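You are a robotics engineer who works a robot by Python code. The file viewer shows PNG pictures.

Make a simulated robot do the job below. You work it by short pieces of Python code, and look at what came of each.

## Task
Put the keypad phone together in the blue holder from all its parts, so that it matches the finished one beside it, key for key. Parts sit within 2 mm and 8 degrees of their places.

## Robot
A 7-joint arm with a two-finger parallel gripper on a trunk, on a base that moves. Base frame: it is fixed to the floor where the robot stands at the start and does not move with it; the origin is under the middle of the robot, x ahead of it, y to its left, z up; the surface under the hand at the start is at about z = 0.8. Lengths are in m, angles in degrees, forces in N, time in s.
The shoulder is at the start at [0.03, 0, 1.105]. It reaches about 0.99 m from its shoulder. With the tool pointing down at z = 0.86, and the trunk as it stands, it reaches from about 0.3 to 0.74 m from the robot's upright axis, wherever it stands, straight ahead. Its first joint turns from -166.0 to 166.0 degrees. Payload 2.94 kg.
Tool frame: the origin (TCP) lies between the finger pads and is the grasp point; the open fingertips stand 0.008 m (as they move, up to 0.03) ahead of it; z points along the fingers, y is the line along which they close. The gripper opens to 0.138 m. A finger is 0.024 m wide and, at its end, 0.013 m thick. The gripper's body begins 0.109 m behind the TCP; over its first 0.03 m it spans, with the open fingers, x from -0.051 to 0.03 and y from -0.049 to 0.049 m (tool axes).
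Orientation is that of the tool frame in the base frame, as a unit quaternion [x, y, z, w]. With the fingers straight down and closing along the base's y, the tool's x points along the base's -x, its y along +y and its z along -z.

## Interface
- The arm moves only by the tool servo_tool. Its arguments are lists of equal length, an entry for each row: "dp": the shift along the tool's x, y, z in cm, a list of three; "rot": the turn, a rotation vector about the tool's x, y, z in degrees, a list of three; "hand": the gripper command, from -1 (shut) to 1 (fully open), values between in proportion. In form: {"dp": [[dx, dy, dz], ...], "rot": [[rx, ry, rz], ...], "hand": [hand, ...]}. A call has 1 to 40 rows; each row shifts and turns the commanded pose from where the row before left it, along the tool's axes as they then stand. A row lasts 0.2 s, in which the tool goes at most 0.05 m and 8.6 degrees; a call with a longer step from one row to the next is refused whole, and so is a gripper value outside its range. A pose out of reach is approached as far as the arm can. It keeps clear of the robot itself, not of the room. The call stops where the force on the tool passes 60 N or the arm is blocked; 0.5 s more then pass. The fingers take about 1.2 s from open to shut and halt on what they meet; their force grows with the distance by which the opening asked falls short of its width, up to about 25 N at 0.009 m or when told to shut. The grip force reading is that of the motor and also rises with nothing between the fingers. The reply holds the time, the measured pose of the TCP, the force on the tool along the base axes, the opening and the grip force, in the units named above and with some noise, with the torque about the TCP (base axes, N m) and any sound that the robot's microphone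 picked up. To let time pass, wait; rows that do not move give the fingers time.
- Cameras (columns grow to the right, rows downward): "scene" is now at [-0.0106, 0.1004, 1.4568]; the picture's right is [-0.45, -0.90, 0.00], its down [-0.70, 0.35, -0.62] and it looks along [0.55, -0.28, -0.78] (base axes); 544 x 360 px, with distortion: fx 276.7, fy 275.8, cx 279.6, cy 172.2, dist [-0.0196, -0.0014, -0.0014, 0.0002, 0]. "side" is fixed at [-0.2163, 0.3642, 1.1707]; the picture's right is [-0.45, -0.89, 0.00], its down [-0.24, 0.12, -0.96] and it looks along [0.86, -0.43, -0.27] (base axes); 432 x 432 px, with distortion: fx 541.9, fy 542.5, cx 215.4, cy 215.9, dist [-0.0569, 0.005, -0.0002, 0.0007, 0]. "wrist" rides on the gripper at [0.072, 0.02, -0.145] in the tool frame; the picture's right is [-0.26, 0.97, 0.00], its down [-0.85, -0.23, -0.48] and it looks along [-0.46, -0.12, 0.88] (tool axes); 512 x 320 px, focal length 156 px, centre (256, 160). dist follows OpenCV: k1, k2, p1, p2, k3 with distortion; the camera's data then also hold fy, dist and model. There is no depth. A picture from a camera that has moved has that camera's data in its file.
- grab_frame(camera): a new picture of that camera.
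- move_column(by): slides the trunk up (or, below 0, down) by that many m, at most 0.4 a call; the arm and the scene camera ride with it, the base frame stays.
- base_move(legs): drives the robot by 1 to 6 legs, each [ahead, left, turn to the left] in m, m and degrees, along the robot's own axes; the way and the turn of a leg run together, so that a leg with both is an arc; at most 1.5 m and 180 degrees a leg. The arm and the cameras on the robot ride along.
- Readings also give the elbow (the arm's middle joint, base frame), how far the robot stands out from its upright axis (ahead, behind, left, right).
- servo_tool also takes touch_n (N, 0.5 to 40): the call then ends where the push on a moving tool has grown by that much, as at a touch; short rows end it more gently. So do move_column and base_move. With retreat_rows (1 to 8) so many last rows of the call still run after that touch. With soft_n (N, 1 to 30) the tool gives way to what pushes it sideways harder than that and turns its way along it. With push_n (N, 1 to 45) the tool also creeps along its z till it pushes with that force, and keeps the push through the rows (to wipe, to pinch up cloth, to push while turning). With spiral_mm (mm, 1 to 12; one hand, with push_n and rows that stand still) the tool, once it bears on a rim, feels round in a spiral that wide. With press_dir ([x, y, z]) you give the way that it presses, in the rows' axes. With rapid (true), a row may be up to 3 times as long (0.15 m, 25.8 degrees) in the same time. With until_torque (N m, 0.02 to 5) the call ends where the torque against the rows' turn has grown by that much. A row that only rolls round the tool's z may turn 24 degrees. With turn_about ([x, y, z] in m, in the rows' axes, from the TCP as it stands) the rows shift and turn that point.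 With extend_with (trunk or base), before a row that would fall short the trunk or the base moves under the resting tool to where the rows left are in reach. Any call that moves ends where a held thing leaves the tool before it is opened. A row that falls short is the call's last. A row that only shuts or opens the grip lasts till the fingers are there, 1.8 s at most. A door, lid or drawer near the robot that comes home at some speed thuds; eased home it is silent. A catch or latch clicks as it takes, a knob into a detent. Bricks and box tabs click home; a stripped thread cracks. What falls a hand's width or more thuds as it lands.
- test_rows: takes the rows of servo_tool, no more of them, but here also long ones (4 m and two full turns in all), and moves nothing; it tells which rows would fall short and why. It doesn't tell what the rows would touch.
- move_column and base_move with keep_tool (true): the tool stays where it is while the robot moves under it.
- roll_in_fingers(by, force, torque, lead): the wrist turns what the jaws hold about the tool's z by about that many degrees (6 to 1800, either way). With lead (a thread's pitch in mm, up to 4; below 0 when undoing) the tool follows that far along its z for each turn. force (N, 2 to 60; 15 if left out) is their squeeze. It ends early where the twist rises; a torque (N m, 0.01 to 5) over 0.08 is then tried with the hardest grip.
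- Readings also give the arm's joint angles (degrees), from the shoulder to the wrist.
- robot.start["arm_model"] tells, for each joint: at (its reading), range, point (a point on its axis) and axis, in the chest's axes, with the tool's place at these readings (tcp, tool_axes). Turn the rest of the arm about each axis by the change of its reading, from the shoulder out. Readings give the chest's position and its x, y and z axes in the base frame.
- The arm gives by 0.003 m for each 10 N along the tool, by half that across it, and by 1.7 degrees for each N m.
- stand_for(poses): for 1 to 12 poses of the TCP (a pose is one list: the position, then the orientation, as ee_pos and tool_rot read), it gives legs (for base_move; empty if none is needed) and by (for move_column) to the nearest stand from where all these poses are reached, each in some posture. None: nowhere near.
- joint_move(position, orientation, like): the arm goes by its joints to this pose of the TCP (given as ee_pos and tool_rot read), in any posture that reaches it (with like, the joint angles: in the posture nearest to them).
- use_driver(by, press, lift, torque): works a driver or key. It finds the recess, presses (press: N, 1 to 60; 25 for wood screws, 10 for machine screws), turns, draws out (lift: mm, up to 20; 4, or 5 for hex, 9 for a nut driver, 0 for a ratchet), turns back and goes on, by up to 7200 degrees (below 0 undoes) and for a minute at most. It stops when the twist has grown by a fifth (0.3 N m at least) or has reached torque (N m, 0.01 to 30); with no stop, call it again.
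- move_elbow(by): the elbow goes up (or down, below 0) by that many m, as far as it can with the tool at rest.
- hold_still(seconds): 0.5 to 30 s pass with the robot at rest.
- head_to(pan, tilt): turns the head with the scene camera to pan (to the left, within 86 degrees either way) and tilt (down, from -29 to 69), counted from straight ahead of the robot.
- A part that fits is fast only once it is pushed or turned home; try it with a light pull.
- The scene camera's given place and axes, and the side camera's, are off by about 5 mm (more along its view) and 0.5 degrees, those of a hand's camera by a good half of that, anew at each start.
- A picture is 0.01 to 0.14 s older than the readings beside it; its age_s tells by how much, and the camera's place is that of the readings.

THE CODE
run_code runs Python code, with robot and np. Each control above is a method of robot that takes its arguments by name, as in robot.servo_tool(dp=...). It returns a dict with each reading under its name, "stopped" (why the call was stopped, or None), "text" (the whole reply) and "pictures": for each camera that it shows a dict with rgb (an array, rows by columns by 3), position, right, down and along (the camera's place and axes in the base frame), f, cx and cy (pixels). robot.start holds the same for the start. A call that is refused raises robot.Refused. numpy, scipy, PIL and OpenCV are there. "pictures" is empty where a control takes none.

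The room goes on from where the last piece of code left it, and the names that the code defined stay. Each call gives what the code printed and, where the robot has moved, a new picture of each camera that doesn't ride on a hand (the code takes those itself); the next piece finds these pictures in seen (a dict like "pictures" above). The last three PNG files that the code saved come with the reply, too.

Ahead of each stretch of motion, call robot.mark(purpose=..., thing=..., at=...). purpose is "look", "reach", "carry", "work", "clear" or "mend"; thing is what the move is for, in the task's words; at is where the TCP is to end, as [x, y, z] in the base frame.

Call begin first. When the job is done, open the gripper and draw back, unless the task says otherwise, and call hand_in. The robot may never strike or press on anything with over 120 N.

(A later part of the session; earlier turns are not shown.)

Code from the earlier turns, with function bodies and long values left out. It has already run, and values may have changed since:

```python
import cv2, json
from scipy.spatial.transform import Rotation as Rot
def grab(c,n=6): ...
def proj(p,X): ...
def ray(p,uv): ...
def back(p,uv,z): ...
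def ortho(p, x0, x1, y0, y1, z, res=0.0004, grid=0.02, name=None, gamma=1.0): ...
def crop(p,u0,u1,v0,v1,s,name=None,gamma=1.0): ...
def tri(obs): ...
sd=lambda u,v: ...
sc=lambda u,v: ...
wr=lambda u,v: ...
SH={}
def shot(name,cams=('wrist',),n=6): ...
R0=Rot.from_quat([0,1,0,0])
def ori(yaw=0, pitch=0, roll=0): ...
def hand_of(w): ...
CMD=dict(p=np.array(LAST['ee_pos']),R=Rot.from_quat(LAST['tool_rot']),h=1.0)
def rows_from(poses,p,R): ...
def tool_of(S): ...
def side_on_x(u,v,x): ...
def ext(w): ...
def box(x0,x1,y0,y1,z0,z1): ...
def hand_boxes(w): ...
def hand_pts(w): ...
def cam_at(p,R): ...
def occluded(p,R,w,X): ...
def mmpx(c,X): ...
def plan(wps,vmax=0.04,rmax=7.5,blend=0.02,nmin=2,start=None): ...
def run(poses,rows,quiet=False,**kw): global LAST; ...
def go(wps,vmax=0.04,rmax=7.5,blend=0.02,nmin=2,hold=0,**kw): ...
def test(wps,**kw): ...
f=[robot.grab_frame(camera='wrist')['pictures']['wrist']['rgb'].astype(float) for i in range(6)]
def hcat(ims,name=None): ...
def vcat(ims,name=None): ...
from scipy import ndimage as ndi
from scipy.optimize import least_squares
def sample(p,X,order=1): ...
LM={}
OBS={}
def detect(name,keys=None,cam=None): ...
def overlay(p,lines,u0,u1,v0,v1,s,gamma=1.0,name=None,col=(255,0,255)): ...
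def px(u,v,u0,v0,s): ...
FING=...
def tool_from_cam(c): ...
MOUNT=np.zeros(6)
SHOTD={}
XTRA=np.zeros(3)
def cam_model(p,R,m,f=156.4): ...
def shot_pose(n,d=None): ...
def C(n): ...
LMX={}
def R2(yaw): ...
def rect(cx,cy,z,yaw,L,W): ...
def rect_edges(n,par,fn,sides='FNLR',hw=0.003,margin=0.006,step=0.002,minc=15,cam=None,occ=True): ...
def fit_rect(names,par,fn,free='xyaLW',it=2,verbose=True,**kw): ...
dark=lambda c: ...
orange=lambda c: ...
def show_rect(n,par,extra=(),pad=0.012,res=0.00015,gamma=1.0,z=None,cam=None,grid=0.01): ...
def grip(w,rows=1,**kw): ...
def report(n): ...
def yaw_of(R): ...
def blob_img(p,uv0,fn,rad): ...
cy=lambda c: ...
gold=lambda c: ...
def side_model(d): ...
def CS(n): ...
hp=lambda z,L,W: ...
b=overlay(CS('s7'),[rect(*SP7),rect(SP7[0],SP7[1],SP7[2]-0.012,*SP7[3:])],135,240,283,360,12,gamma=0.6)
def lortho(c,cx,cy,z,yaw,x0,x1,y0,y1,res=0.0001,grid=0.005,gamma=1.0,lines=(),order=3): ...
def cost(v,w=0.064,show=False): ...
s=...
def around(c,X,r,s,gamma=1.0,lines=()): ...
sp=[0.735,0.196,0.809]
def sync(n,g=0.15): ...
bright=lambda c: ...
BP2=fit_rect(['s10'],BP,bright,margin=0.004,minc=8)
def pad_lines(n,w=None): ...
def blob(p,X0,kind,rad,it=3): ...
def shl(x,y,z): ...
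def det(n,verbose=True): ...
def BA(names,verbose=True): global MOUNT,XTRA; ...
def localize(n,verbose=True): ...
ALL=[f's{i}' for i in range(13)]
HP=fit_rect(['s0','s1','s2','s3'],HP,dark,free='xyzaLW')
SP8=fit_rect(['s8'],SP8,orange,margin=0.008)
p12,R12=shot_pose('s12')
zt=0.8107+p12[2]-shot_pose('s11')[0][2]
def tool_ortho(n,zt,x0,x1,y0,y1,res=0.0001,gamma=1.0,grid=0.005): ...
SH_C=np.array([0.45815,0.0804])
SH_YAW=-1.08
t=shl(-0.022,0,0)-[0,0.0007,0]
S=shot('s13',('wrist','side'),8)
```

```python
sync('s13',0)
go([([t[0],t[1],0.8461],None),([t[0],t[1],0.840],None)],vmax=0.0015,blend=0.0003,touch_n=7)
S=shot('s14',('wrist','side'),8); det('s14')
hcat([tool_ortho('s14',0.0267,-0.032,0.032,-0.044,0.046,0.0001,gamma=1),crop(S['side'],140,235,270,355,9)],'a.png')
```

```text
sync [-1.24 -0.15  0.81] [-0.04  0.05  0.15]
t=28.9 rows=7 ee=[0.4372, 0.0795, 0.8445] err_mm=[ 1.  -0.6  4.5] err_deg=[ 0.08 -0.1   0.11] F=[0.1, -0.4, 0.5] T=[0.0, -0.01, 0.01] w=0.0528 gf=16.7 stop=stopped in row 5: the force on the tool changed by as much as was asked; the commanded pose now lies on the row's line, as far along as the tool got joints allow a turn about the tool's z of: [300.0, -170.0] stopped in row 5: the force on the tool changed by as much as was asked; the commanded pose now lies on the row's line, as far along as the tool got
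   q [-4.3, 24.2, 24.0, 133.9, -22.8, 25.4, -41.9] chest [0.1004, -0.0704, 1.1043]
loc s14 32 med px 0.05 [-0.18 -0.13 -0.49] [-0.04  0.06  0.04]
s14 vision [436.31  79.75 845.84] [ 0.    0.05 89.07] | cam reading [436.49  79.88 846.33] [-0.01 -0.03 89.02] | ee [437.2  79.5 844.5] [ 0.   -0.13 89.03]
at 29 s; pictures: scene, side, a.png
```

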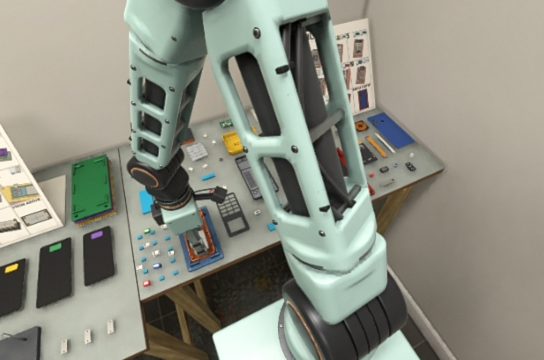

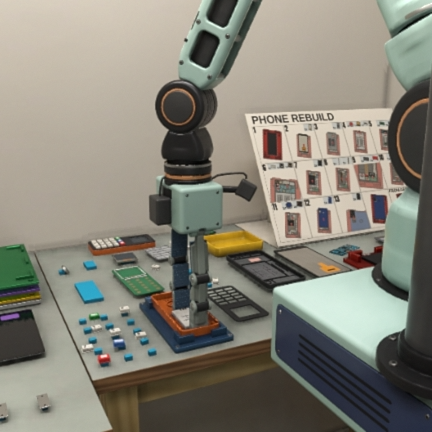

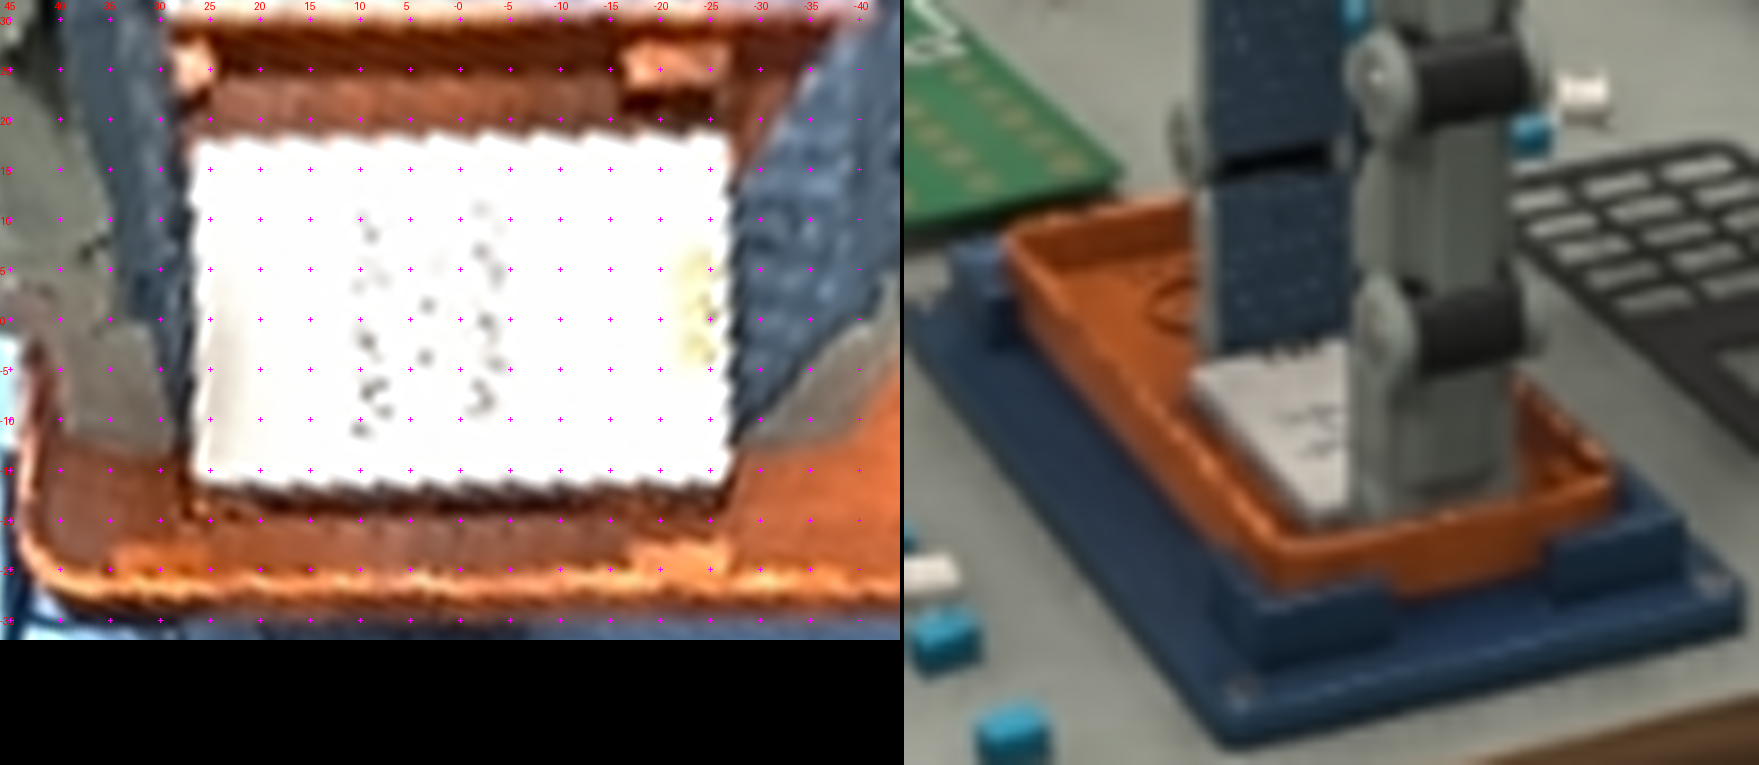

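```python
sync('s14',0)
robot.mark(purpose='clear',thing='battery',at=(CMD['p']+[0,0,0.03]).tolist())
grip(0.0552,rows=2)
S=shot('s15',('wrist','side'),8); det('s15')
hcat([tool_ortho('s15',0.0280,-0.032,0.032,-0.044,0.046,0.0001,gamma=1),crop(S['side'],140,235,270,355,9)],'a.png')
```

```text
sync [-0.89  0.25  1.34] [-0.03  0.02  0.15]
t=29.6 rows=2 ee=[0.4371, 0.0794, 0.8444] err_mm=[ 0.8 -0.3 -1.4] err_deg=[ 0.08 -0.1   0.11] F=[0.1, -0.2, 0.8] T=[0.01, 0.0, 0.06] w=0.0551 gf=0.0 stop=None mean force: [-0.02, 0.31, 0.4] joints allow a turn about the tool's z of: [300.0, -170.0]
loc s15 32 med px 0.05 [-0.06 -0.16 -0.47] [-0.02  0.07  0.04]
s15 vision [436.18  79.71 845.84] [ 0.03  0.05 89.07] | cam reading [436.25  79.86 846.31] [-0.01 -0.01 89.03] | ee [437.1  79.4 844.4] [ 0.   -0.13 89.03]
at 30 s; pictures: scene, side, a.png
```

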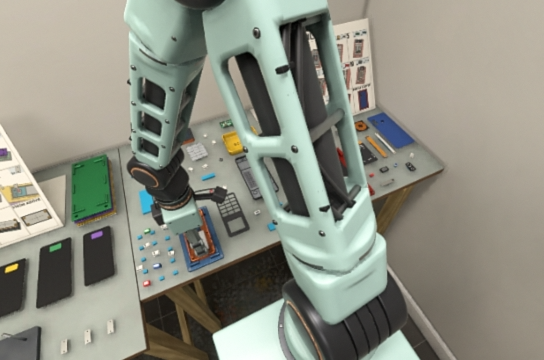

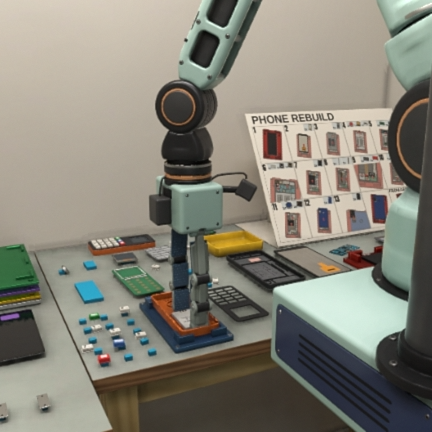

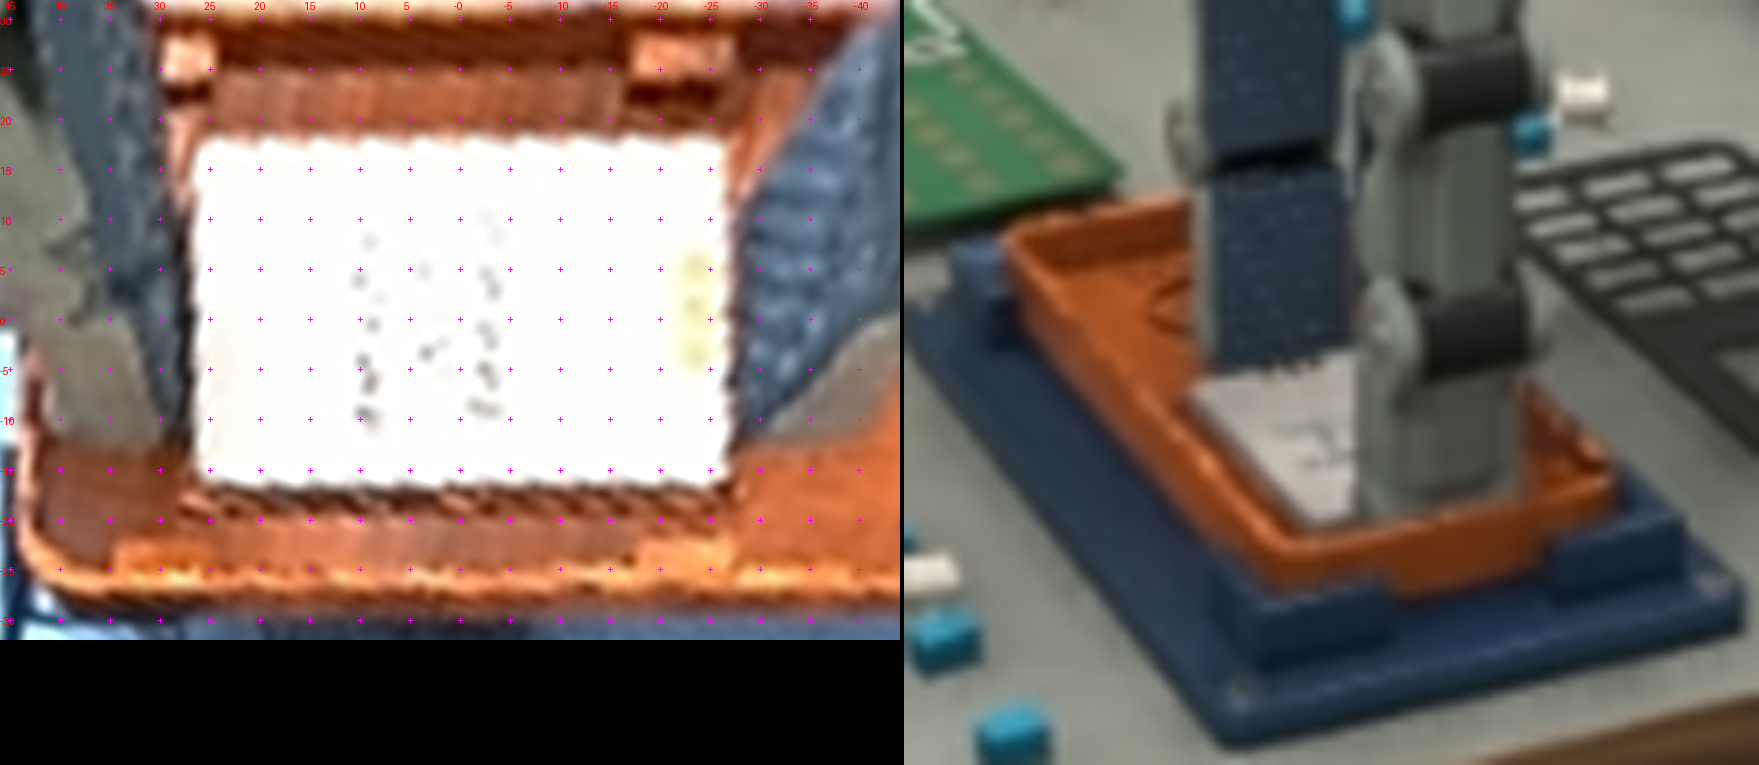

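```python
import matplotlib
from scipy.spatial import ConvexHull
def contour_dark(c,X,r,thr,sel):
    u,v=proj(c,np.array(X)).round().astype(int); u0,v0=u-r,v-r
    im=cv2.resize(c['rgb'][v0:v+r,u0:u+r].astype(np.float32),None,fx=10,fy=10,interpolation=cv2.INTER_LINEAR)
    m=(im.max(-1)<thr)&(np.abs(im[...,2]-im[...,0])<25); lab,nl=ndi.label(m)
    sizes=ndi.sum(m,lab,range(1,nl+1)); m=lab==(np.argmax(sizes)+1)
    pts=np.argwhere(m)[:,::-1]; h=ConvexHull(pts); mask=np.zeros(m.shape,np.uint8); cv2.fillConvexPoly(mask,pts[h.vertices].astype(np.int32),1)
    cs=cv2.findContours(mask,cv2.RETR_EXTERNAL,cv2.CHAIN_APPROX_NONE)[0][0][:,0,:][::6]
    return (cs+0.5)/10-0.5+[u0,v0]
views=['s9','s10','s11','s3','s4']; CT={n:contour_dark(C(n),[0.735,0.195,0.808],12,150,None) for n in views}
def nrm(az,tilt): az,t=np.radians([az,tilt]); return np.array([np.sin(t)*np.cos(az),np.sin(t)*np.sin(az),np.cos(t)])
def circ(c0,n,r,k=60):
    a=np.cross(n,[0,0,1.]) if abs(n[2])<0.999 else np.array([1.,0,0]); a/=np.linalg.norm(a); b=np.cross(n,a); th=np.linspace(0,2*np.pi,k+1)
    return c0+r*(np.cos(th)[:,None]*a+np.sin(th)[:,None]*b)
def f(x):
    r=[]
    for n in views:
        P=proj(C(n),circ(x[:3],nrm(x[3],x[4]),x[5],200)); q=CT[n]; d=np.linalg.norm(q[:,None]-P[None],axis=2); i=d.argmin(1)%200
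        tg=P[(i+1)%200]-P[(i-1)%200]; nn=np.stack([tg[:,1],-tg[:,0]],1); nn/=np.linalg.norm(nn,axis=1)[:,None]; nn*=np.sign(((P[i]-P.mean(0))*nn).sum(1))[:,None]
        r.append(((q-P[i])*nn).sum(1)-x[6])
    return np.r_[np.concatenate(r),(x[6]+0.1)*3]
s=least_squares(f,[0.735,0.194,0.808,-80,55,0.007,0],x_scale=[1e-3]*3+[1,1,1e-3,0.1],loss='soft_l1',f_scale=0.3); SPK=s.x; print(SPK,np.sqrt(np.mean(s.fun**2)))
nS=nrm(SPK[3],SPK[4]); print(nS)
b=blob(C('s3'),[0.732,0.202,0.8058],'stand',0.009); print(b)
Ls=[circ(SPK[:3],nS,0.0085),circ(SPK[:3]-nS*0.004,nS,0.0085),rect(0.7335,0.2005,0.8058,0,0.0095,0.0095)]
vcat([hcat([around(C(n),sp,12,18,1.0,Ls) for n in('s9','s3','s4','s12')]),hcat([around(CS('s15'),sp,12,18,0.7,Ls),around(CS('s15'),sp,12,18,0.7),around(C('s4'),sp,12,18),around(C('s12'),sp,12,18)])],'b.png')
```

```text
Traceback (most recent call last):
  File "code39", line 2, in <module>
    import matplotlib
ModuleNotFoundError: No module named 'matplotlib'
at 30 s; pictures: none, as the robot has not moved
```

```python
from scipy.spatial import ConvexHull
def contour_dark(c,X,r,thr,sel):
    u,v=proj(c,np.array(X)).round().astype(int); u0,v0=u-r,v-r
    im=cv2.resize(c['rgb'][v0:v+r,u0:u+r].astype(np.float32),None,fx=10,fy=10,interpolation=cv2.INTER_LINEAR)
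    m=(im.max(-1)<thr)&(np.abs(im[...,2]-im[...,0])<25); lab,nl=ndi.label(m)
    sizes=ndi.sum(m,lab,range(1,nl+1)); m=lab==(np.argmax(sizes)+1)
    pts=np.argwhere(m)[:,::-1]; h=ConvexHull(pts); mask=np.zeros(m.shape,np.uint8); cv2.fillConvexPoly(mask,pts[h.vertices].astype(np.int32),1)
    cs=cv2.findContours(mask,cv2.RETR_EXTERNAL,cv2.CHAIN_APPROX_NONE)[0][0][:,0,:][::6]
    return (cs+0.5)/10-0.5+[u0,v0]
views=['s9','s10','s11','s3','s4']; CT={n:contour_dark(C(n),[0.735,0.195,0.808],12,140,None) for n in views}
def nrm(az,tilt): az,t=np.radians([az,tilt]); return np.array([np.sin(t)*np.cos(az),np.sin(t)*np.sin(az),np.cos(t)])
def circ(c0,n,r,k=60):
    a=np.cross(n,[0,0,1.]) if abs(n[2])<0.999 else np.array([1.,0,0]); a/=np.linalg.norm(a); b=np.cross(n,a); th=np.linspace(0,2*np.pi,k+1)
    return c0+r*(np.cos(th)[:,None]*a+np.sin(th)[:,None]*b)
CC={n:C(n) for n in views}
def f(x):
    r=[]
    for n in views:
        P=proj(CC[n],circ(x[:3],nrm(x[3],x[4]),x[5],200)); q=CT[n]; d=np.linalg.norm(q[:,None]-P[None],axis=2); i=d.argmin(1)%200
        tg=P[(i+1)%200]-P[(i-1)%200]; nn=np.stack([tg[:,1],-tg[:,0]],1); nn/=np.linalg.norm(nn,axis=1)[:,None]; nn*=np.sign(((P[i]-P.mean(0))*nn).sum(1))[:,None]
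        r.append(((q-P[i])*nn).sum(1)-x[6])
    return np.r_[np.concatenate(r),(x[6]+0.1)*3]
s=least_squares(f,[0.735,0.194,0.808,-80,55,0.007,0],x_scale=[1e-3]*3+[1,1,1e-3,0.1],loss='soft_l1',f_scale=0.3); SPK=s.x; print(SPK,np.sqrt(np.mean(s.fun**2)))
nS=nrm(SPK[3],SPK[4]); print(nS)
b=blob(C('s3'),[0.732,0.202,0.8058],'stand',0.009); print(b)
Ls=[circ(SPK[:3],nS,0.0085),circ(SPK[:3]-nS*0.004,nS,0.0085),rect(0.7335,0.2005,0.8058,0,0.0095,0.0095)]
vcat([hcat([around(C(n),sp,12,18,1.0,Ls) for n in('s9','s3','s4','s12')]),hcat([around(CS('s15'),sp,12,18,0.7,Ls),around(CS('s15'),sp,12,18,0.7),around(C('s4'),sp,12,18),around(C('s12'),sp,12,18)])],'b.png')
```

```text
[  0.73700515   0.19472318   0.80873916 -88.76461769  52.53754814   0.00728321  -0.13490442] 0.14024524152529622
[ 0.01711315 -0.79356762  0.60824138]
(array([0.73737675, 0.20570275, 0.8058    ]), np.float32(48.708633))
at 30 s; pictures: b.png
```

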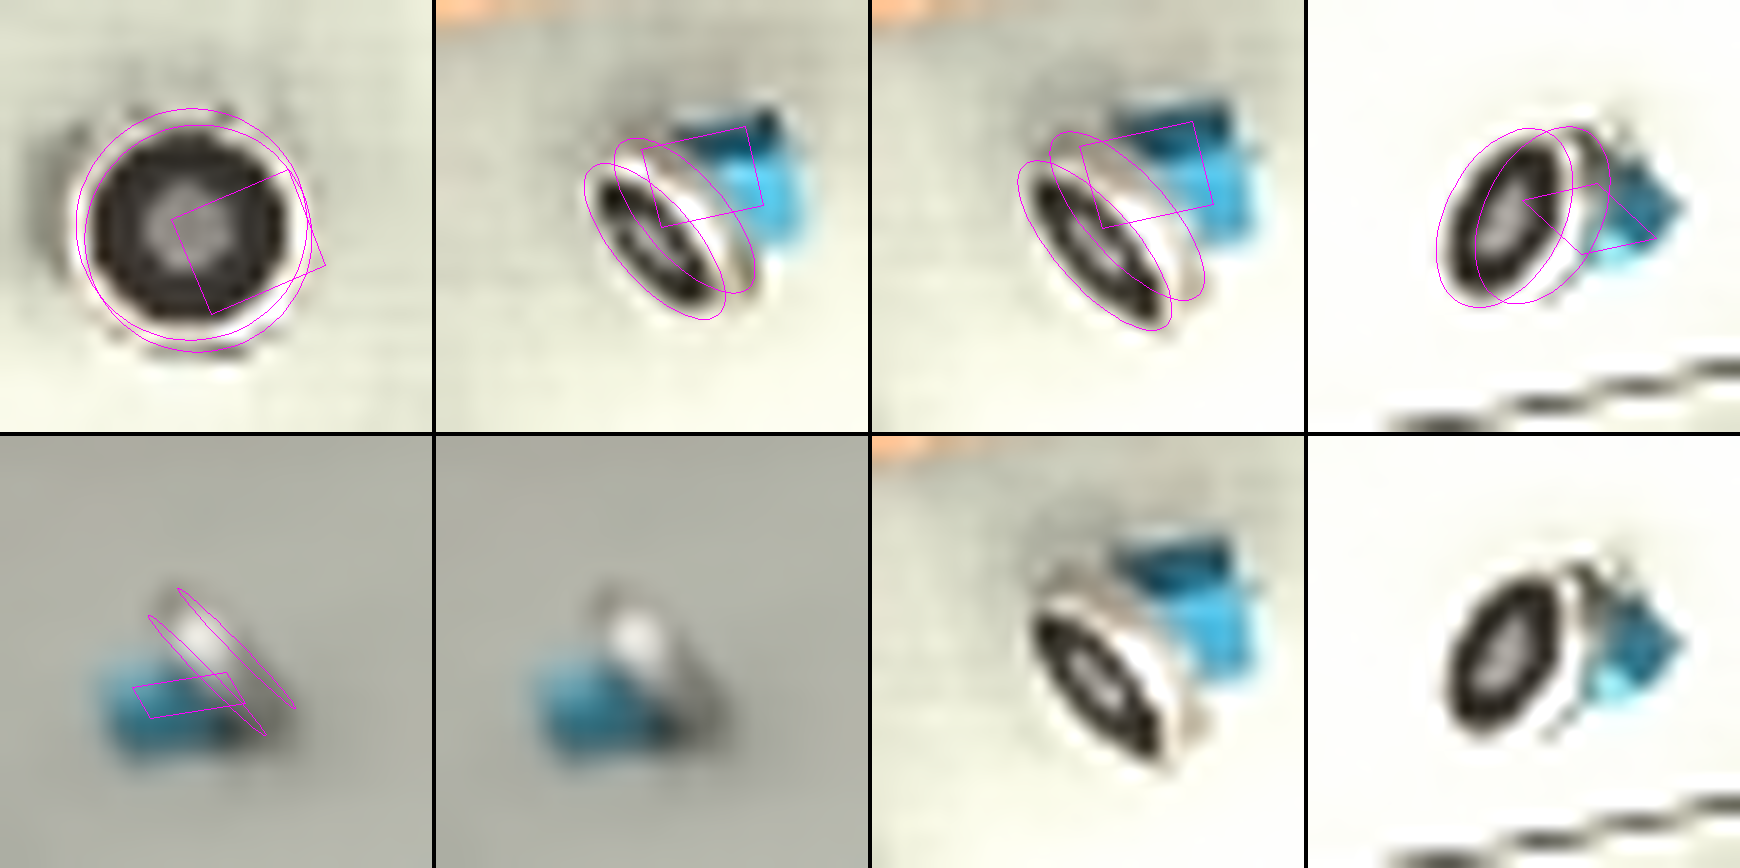

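```python
c=CS('s15'); p,R=shot_pose('s15')
overlay(c,[p+R.apply(box(0.065,0.105,0.005,0.035,-0.175,-0.14))[[0,1,3,2,0,4,5,7,6,4]]],140,270,150,240,10,name='a.png')
Rs=ori(90+(SPK[3]+90),SPK[4]); print(Rs.apply([0,0,1]),nS)
SPOFF=np.array([0.0065,0,0.0264]); gS=SPK[:3]-Rs.apply(SPOFF); print(gS)
hp_=gS+Rs.apply(hand_pts(0.027)); 
for i,b in enumerate(hand_boxes(0.027)): q=gS+Rs.apply(box(*b)); print(i,q[q[:,2].argmin()].round(4))
q=gS+Rs.apply(box(0.065,0.105,0.005,0.035,-0.175,-0.14)); print(q.round(3))
pre=gS-Rs.apply([0,0,0.016])+[0,0,0.003]
wp=[(CMD['p']+[0,0,0.035],None,None),([0.66,0.16,0.885],ori(91,38),hand_of(0.03)),(pre,Rs,hand_of(0.028))]
print(test(wp))
```

```text
[-0.01711315  0.79356762 -0.60824138] [ 0.01711315 -0.79356762  0.60824138]
[0.73737169 0.17772565 0.82995612]
0 [0.7235 0.1939 0.8022]
1 [0.7241 0.1693 0.816 ]
2 [0.7249 0.1292 0.8493]
3 [0.7645 0.1948 0.8022]
4 [0.776  0.1704 0.816 ]
5 [0.7844 0.1305 0.8493]
6 [0.7896 0.0741 0.8724]
7 [0.741  0.0098 0.8327]
8 [0.791  0.0095 0.8967]
[[ 0.736 -0.001  0.885]
 [ 0.736  0.027  0.864]
 [ 0.706 -0.001  0.885]
 [ 0.706  0.026  0.864]
 [ 0.737 -0.025  0.853]
 [ 0.736  0.003  0.832]
 [ 0.707 -0.026  0.853]
 [ 0.706  0.002  0.832]]
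every row is in reach
at 30 s; pictures: scene, side, a.png
```

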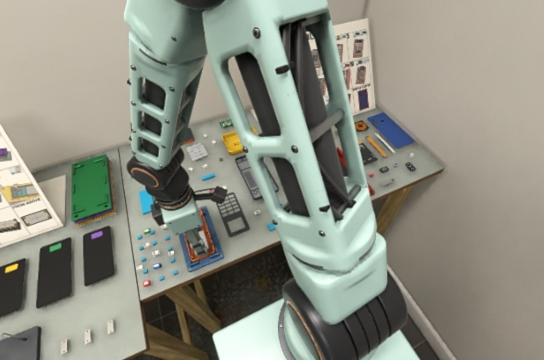

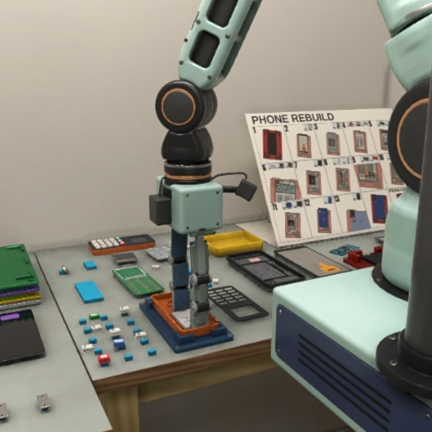

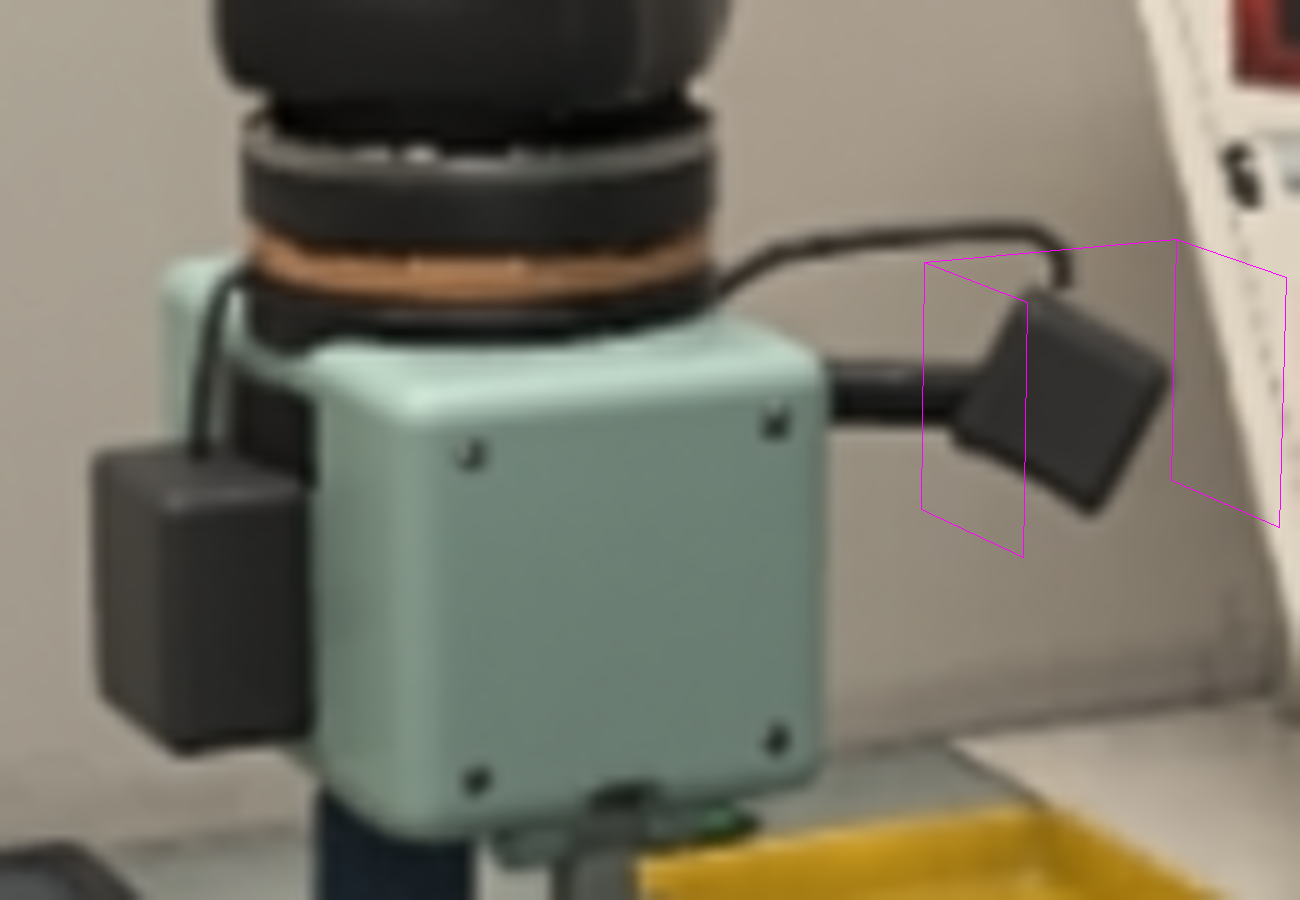

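```python
sync('s15',0)
wp=[(CMD['p']+[0,0,0.035],None,None),([0.66,0.155,0.885],ori(91,38),hand_of(0.03)),(pre,Rs,hand_of(0.028))]
robot.mark(purpose='reach',thing='speaker',at=gS.tolist())
go(wp,blend=0.02,vmax=0.035)
S=shot('s16',('wrist','side'),8); det('s16'); print(list(OBS['s16']))
crop(S['wrist'],0,512,0,320,3,'a.png',gamma=1.5)
Ls=[circ(SPK[:3],nS,0.0073)]
hcat([around(C('s16'),SPK[:3],35,12,1.0,Ls+pad_lines('s16')),around(CS('s16'),SPK[:3],35,12,0.7,Ls+pad_lines('s16'))],'b.png')
```

```text
sync [-0.13 -0.04  0.01] [-0.01  0.04  0.15]
t=33.0 rows=13 ee=[0.7373, 0.1663, 0.8424] err_mm=[-0.3  1.3 -0.3] err_deg=[ 0.01 -0.07 -0.  ] F=[-0.6, 0.4, 0.5] T=[-0.01, -0.01, 0.0] w=0.0282 gf=0.1 stop=None joints allow a turn about the tool's z of: [300.0, -100.0]
   q [25.8, 77.6, 53.3, 70.6, 0.6, 48.2, -97.3] chest [0.1004, -0.0703, 1.1044]
loc s16 13 med px 0.07 [-1.27 -1.4  -0.16] [-0.06 -0.08  0.06]
s16 vision [736.37 164.86 842.3 ] [ 41.48 -40.57  84.32] | cam reading [737.64 166.26 842.46] [ 41.55 -40.57  84.21] | ee [737.3 166.3 842.4] [ 41.51 -40.73  84.21]
['pad00', 'pad10', 'pad20', 'pad21', 'pad30', 'pad31', 'pad40', 'pad41', 'st20', 'st30', 'st31', 'st40', 'st41']
at 33 s; pictures: scene, side, a.png, b.png
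```

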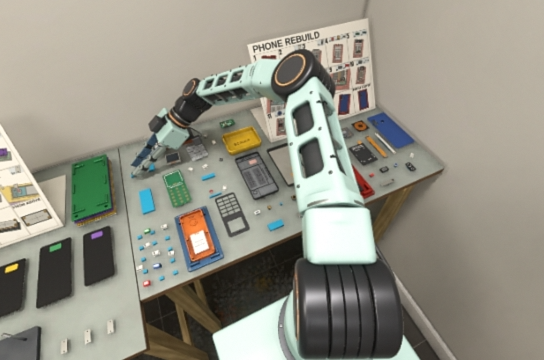

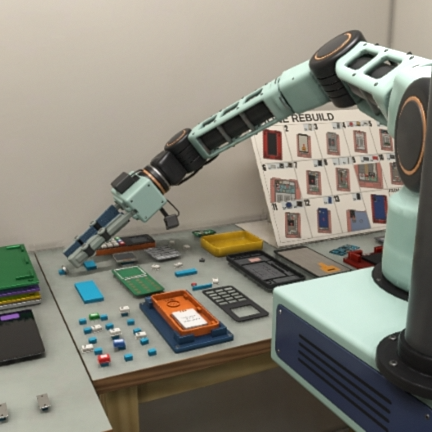

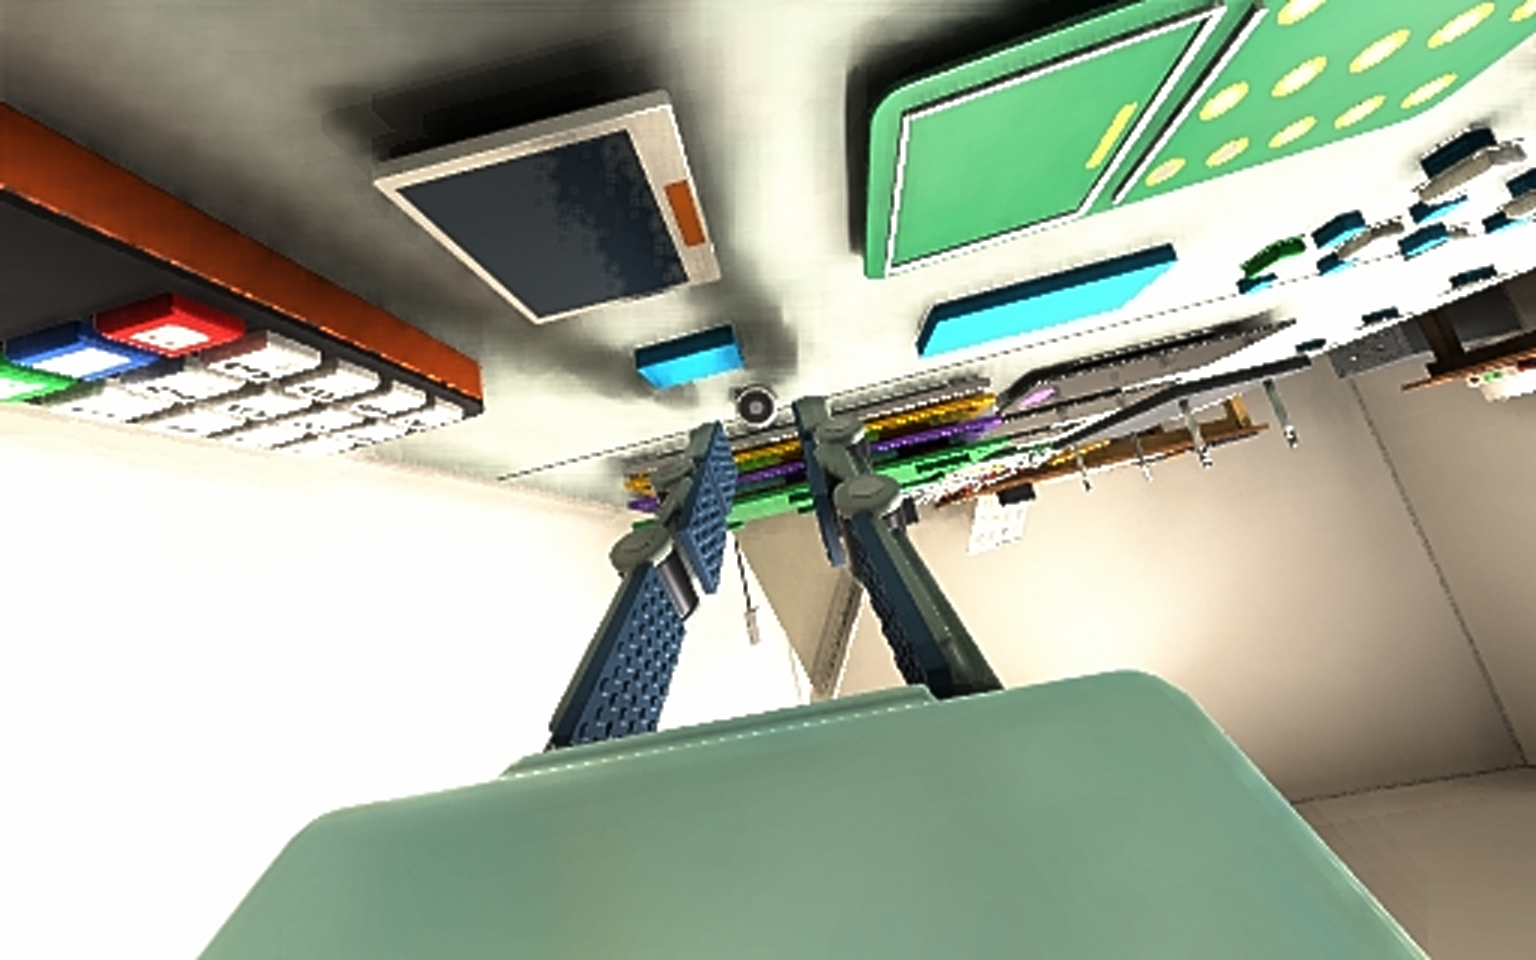

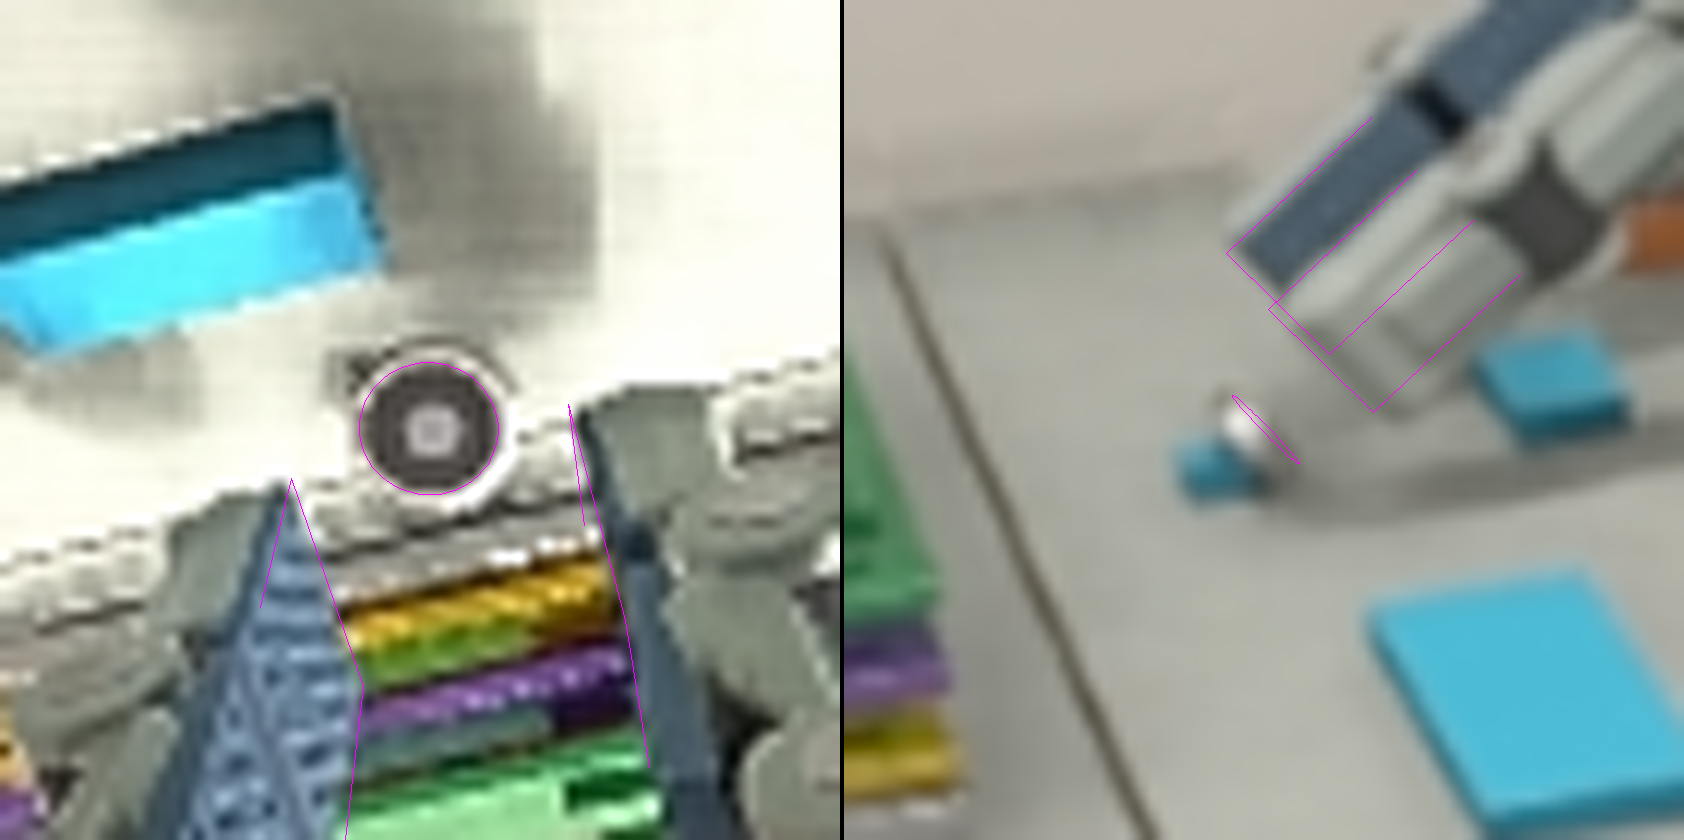

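```python
sync('s16')
go([(gS+[-0.0003,0,0],Rs,hand_of(0.0245))],vmax=0.007,nmin=4)
S=shot('s17',('wrist','side'),8); det('s17')
p,R=shot_pose('s17'); print('speaker in tool frame',(R.inv().apply(SPK[:3]-p)*1000).round(2))
hcat([around(C('s17'),SPK[:3],30,14,1.0,Ls+pad_lines('s17')),around(CS('s17'),SPK[:3],30,14,0.7,Ls+pad_lines('s17'))],'b.png')
```

```text
sync [-1.28 -0.17 -0.39] [-0.12 -0.03  0.09]
t=34.2 rows=5 ee=[0.7388, 0.1784, 0.8295] err_mm=[ 1.7  0.7 -0.5] err_deg=[ 0.09 -0.14 -0.04] F=[0.4, 0.2, -0.3] T=[0.02, -0.03, 0.0] w=0.0259 gf=0.1 stop=None joints allow a turn about the tool's z of: [300.0, -100.0]
   q [24.1, 79.1, 53.0, 69.3, 0.5, 47.2, -97.3] chest [0.1005, -0.0703, 1.1044]
loc s17 7 med px 0.23 [-1.96 -0.32 -1.32] [ 0.05  0.01 -0.06]
s17 vision [736.74 178.21 829.37] [ 41.5  -40.67  84.04] | cam reading [738.7  178.52 830.69] [ 41.48 -40.63  84.11] | ee [738.8 178.4 829.5] [ 41.5  -40.85  84.19]
speaker in tool frame [ 6.33 -0.59 25.65]
at 34 s; pictures: scene, side, b.png
```

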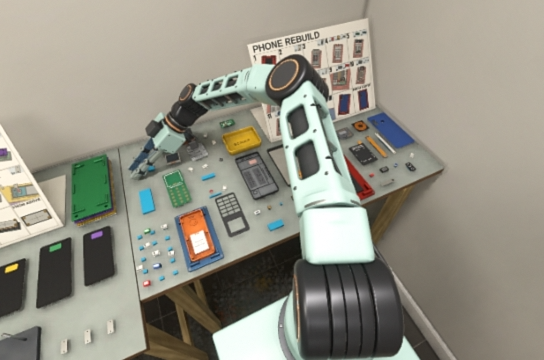

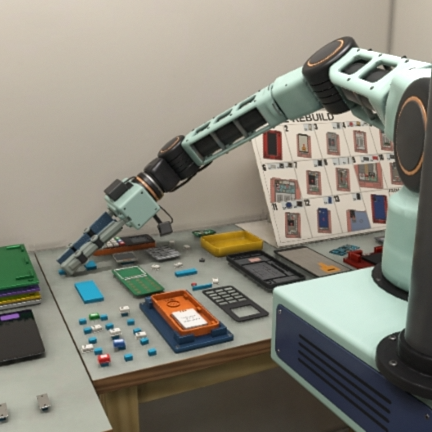

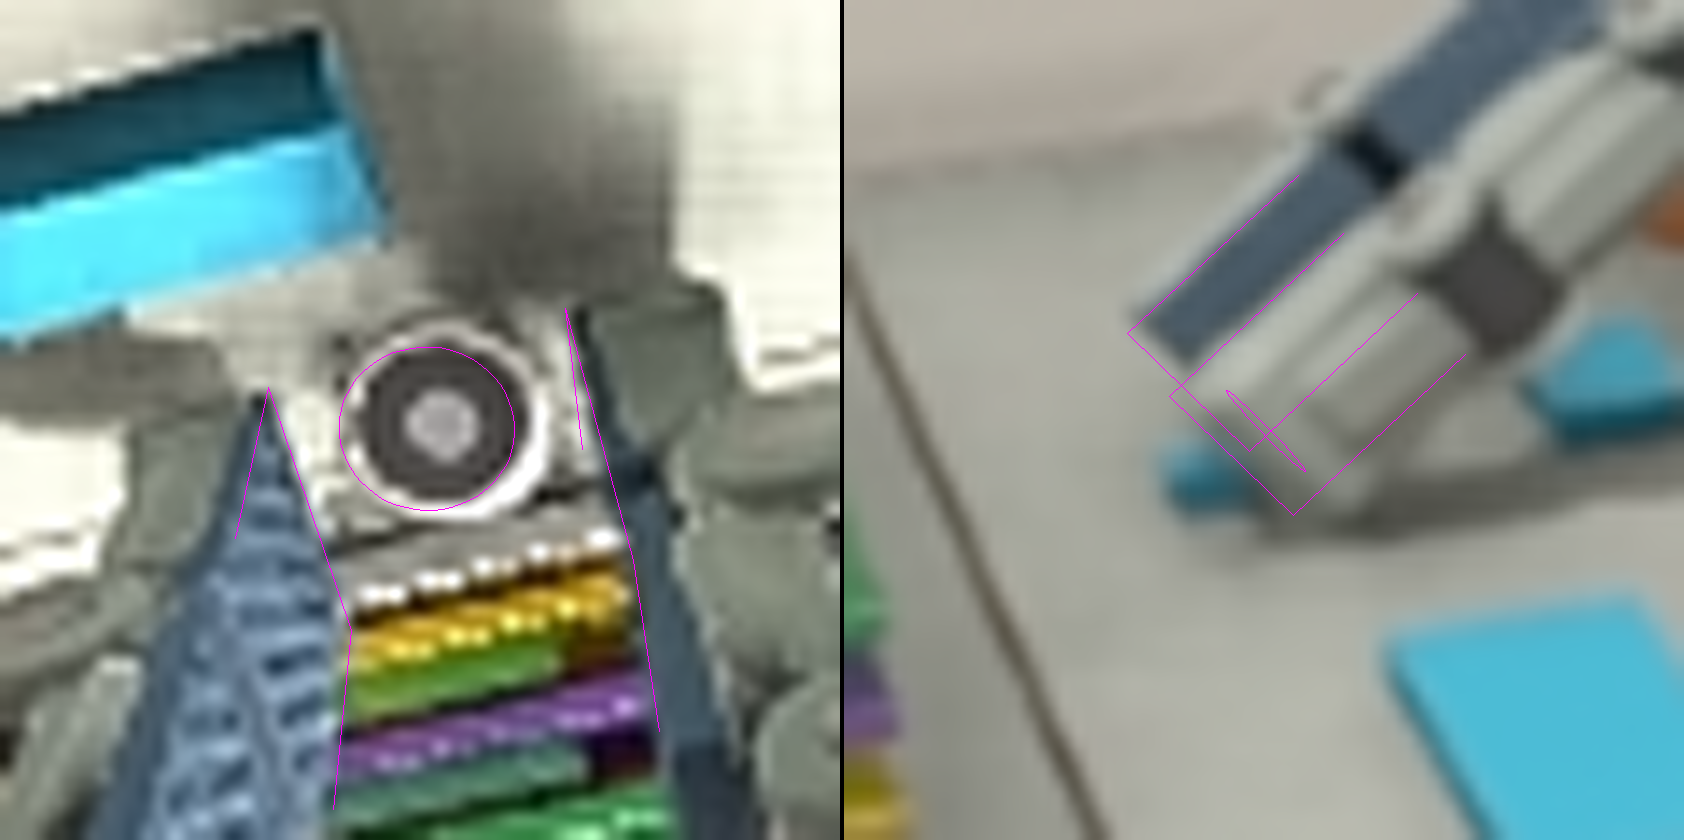

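```python
grip(0.0115)
S=shot('s18',('wrist','side'),8); det('s18')
hcat([tool_ortho('s18',0.0262,-0.022,0.014,-0.024,0.024,0.00006),around(CS('s18'),SPK[:3],30,14,0.7)],'b.png')
```

```text
t=35.0 rows=1 ee=[0.7385, 0.1783, 0.8298] err_mm=[ 1.4  0.6 -0.2] err_deg=[ 0.09 -0.14 -0.04] F=[0.7, 0.3, 0.5] T=[0.03, 0.0, 0.02] w=0.0174 gf=14.4 stop=None mean force: [0.19, -0.18, -0.17] joints allow a turn about the tool's z of: [300.0, -100.0]
loc s18 7 med px 0.19 [-1.76 -0.53 -1.19] [ 0.01 -0.04 -0.03]
s18 vision [736.69 177.89 829.8 ] [ 41.42 -40.7   84.11] | cam reading [738.45 178.42 830.99] [ 41.45 -40.65  84.12] | ee [738.5 178.3 829.8] [ 41.5  -40.85  84.19]
at 35 s; pictures: scene, side, b.png
```

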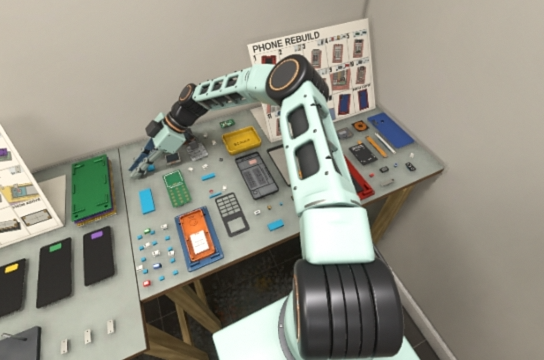

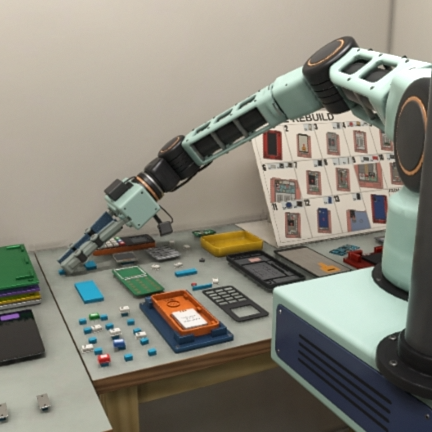

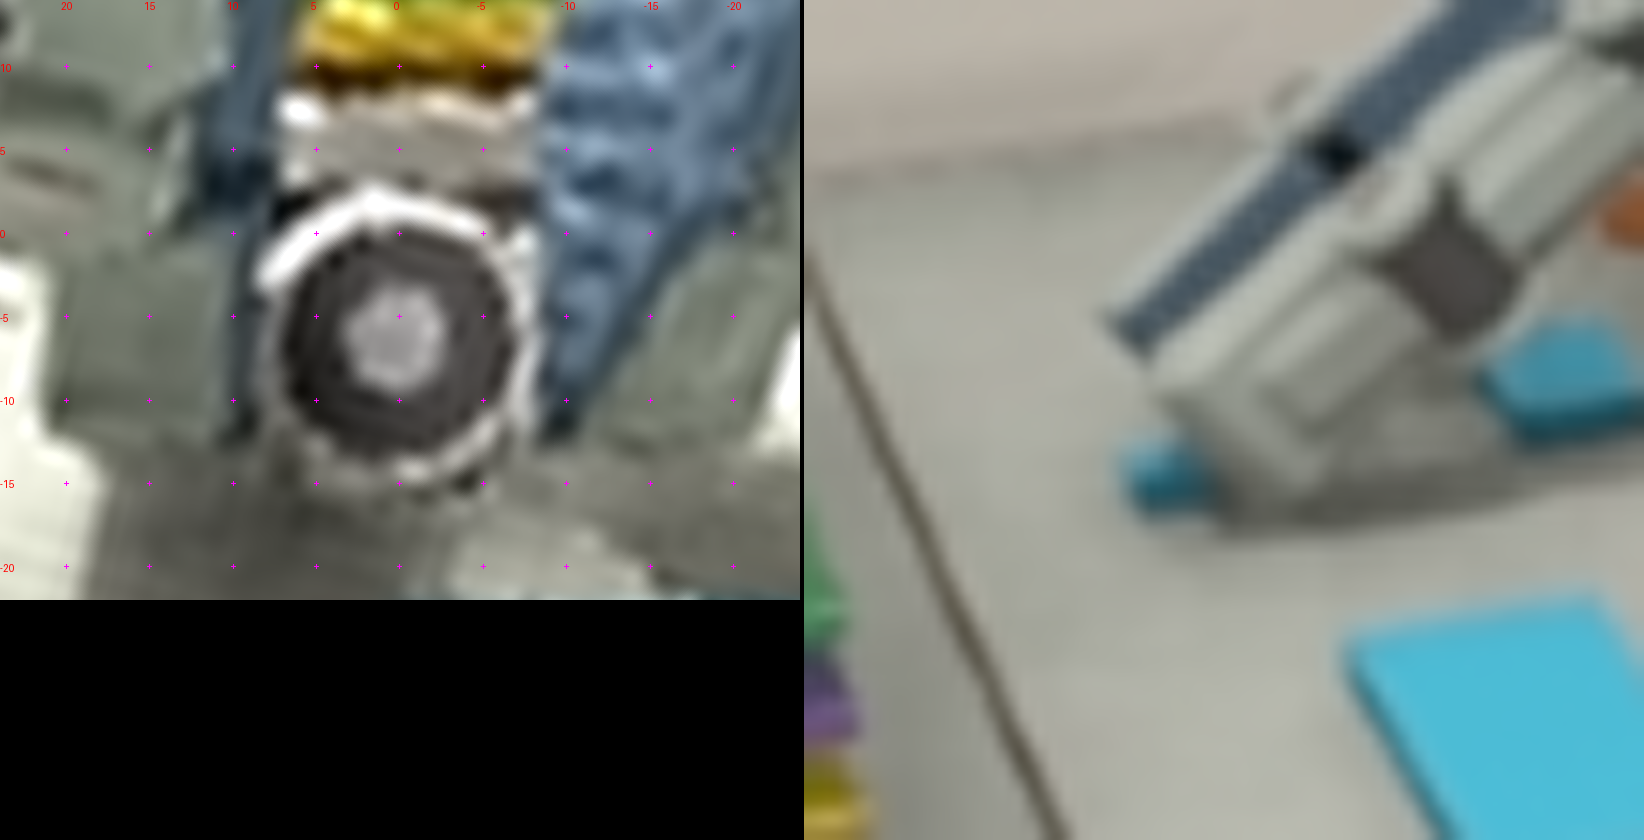

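```python
CMD.update(p=np.array([0.7375,0.178,0.8298]))
Rp=ori(90+SH_YAW); tS=shl(0.0398,0,0)-Rp.apply([0.0064,0,0])
robot.mark(purpose='carry',thing='speaker into its ring in the shell',at=[tS[0],tS[1],0.8445])
wp=[(CMD['p']+[0,-0.014,0.030],None),([tS[0]+0.002,tS[1],0.882],Rp),([tS[0],tS[1],0.856],Rp)]
go(wp,blend=0.014,vmax=0.035)
S=shot('s19',('wrist','side'),8); det('s19')
hcat([tool_ortho('s19',0.0262,-0.022,0.014,-0.024,0.024,0.00006),crop(S['side'],140,235,270,355,9)],'b.png')
hcat([lortho(C('s19'),*SH_C,z,SH_YAW,-0.07,0.07,-0.034,0.034,0.00012,grid=0.01,gamma=1.2) for z in(0.8175,0.8130)],'a.png')
```

```text
t=37.7 rows=11 ee=[0.4997, 0.0867, 0.8557] err_mm=[ 1.6  0.7 -0.3] err_deg=[ 0.    0.   -0.05] F=[0.2, 0.5, 0.1] T=[-0.02, -0.03, 0.03] w=0.0174 gf=14.2 stop=None joints allow a turn about the tool's z of: [290.0, -160.0]
   q [-2.5, 28.6, 23.8, 122.6, -20.9, 32.7, -47.5] chest [0.1003, -0.0704, 1.1044]
loc s19 31 med px 0.06 [-0.4  -0.26 -0.16] [-0.06  0.08  0.09]
s19 vision [498.35  86.47 856.72] [ 0.04  0.24 88.98] | cam reading [498.75  86.73 856.88] [ 0.02  0.13 88.89] | ee [499.7  86.7 855.7] [ 0.    0.   88.87]
at 38 s; pictures: scene, side, b.png, a.png
```

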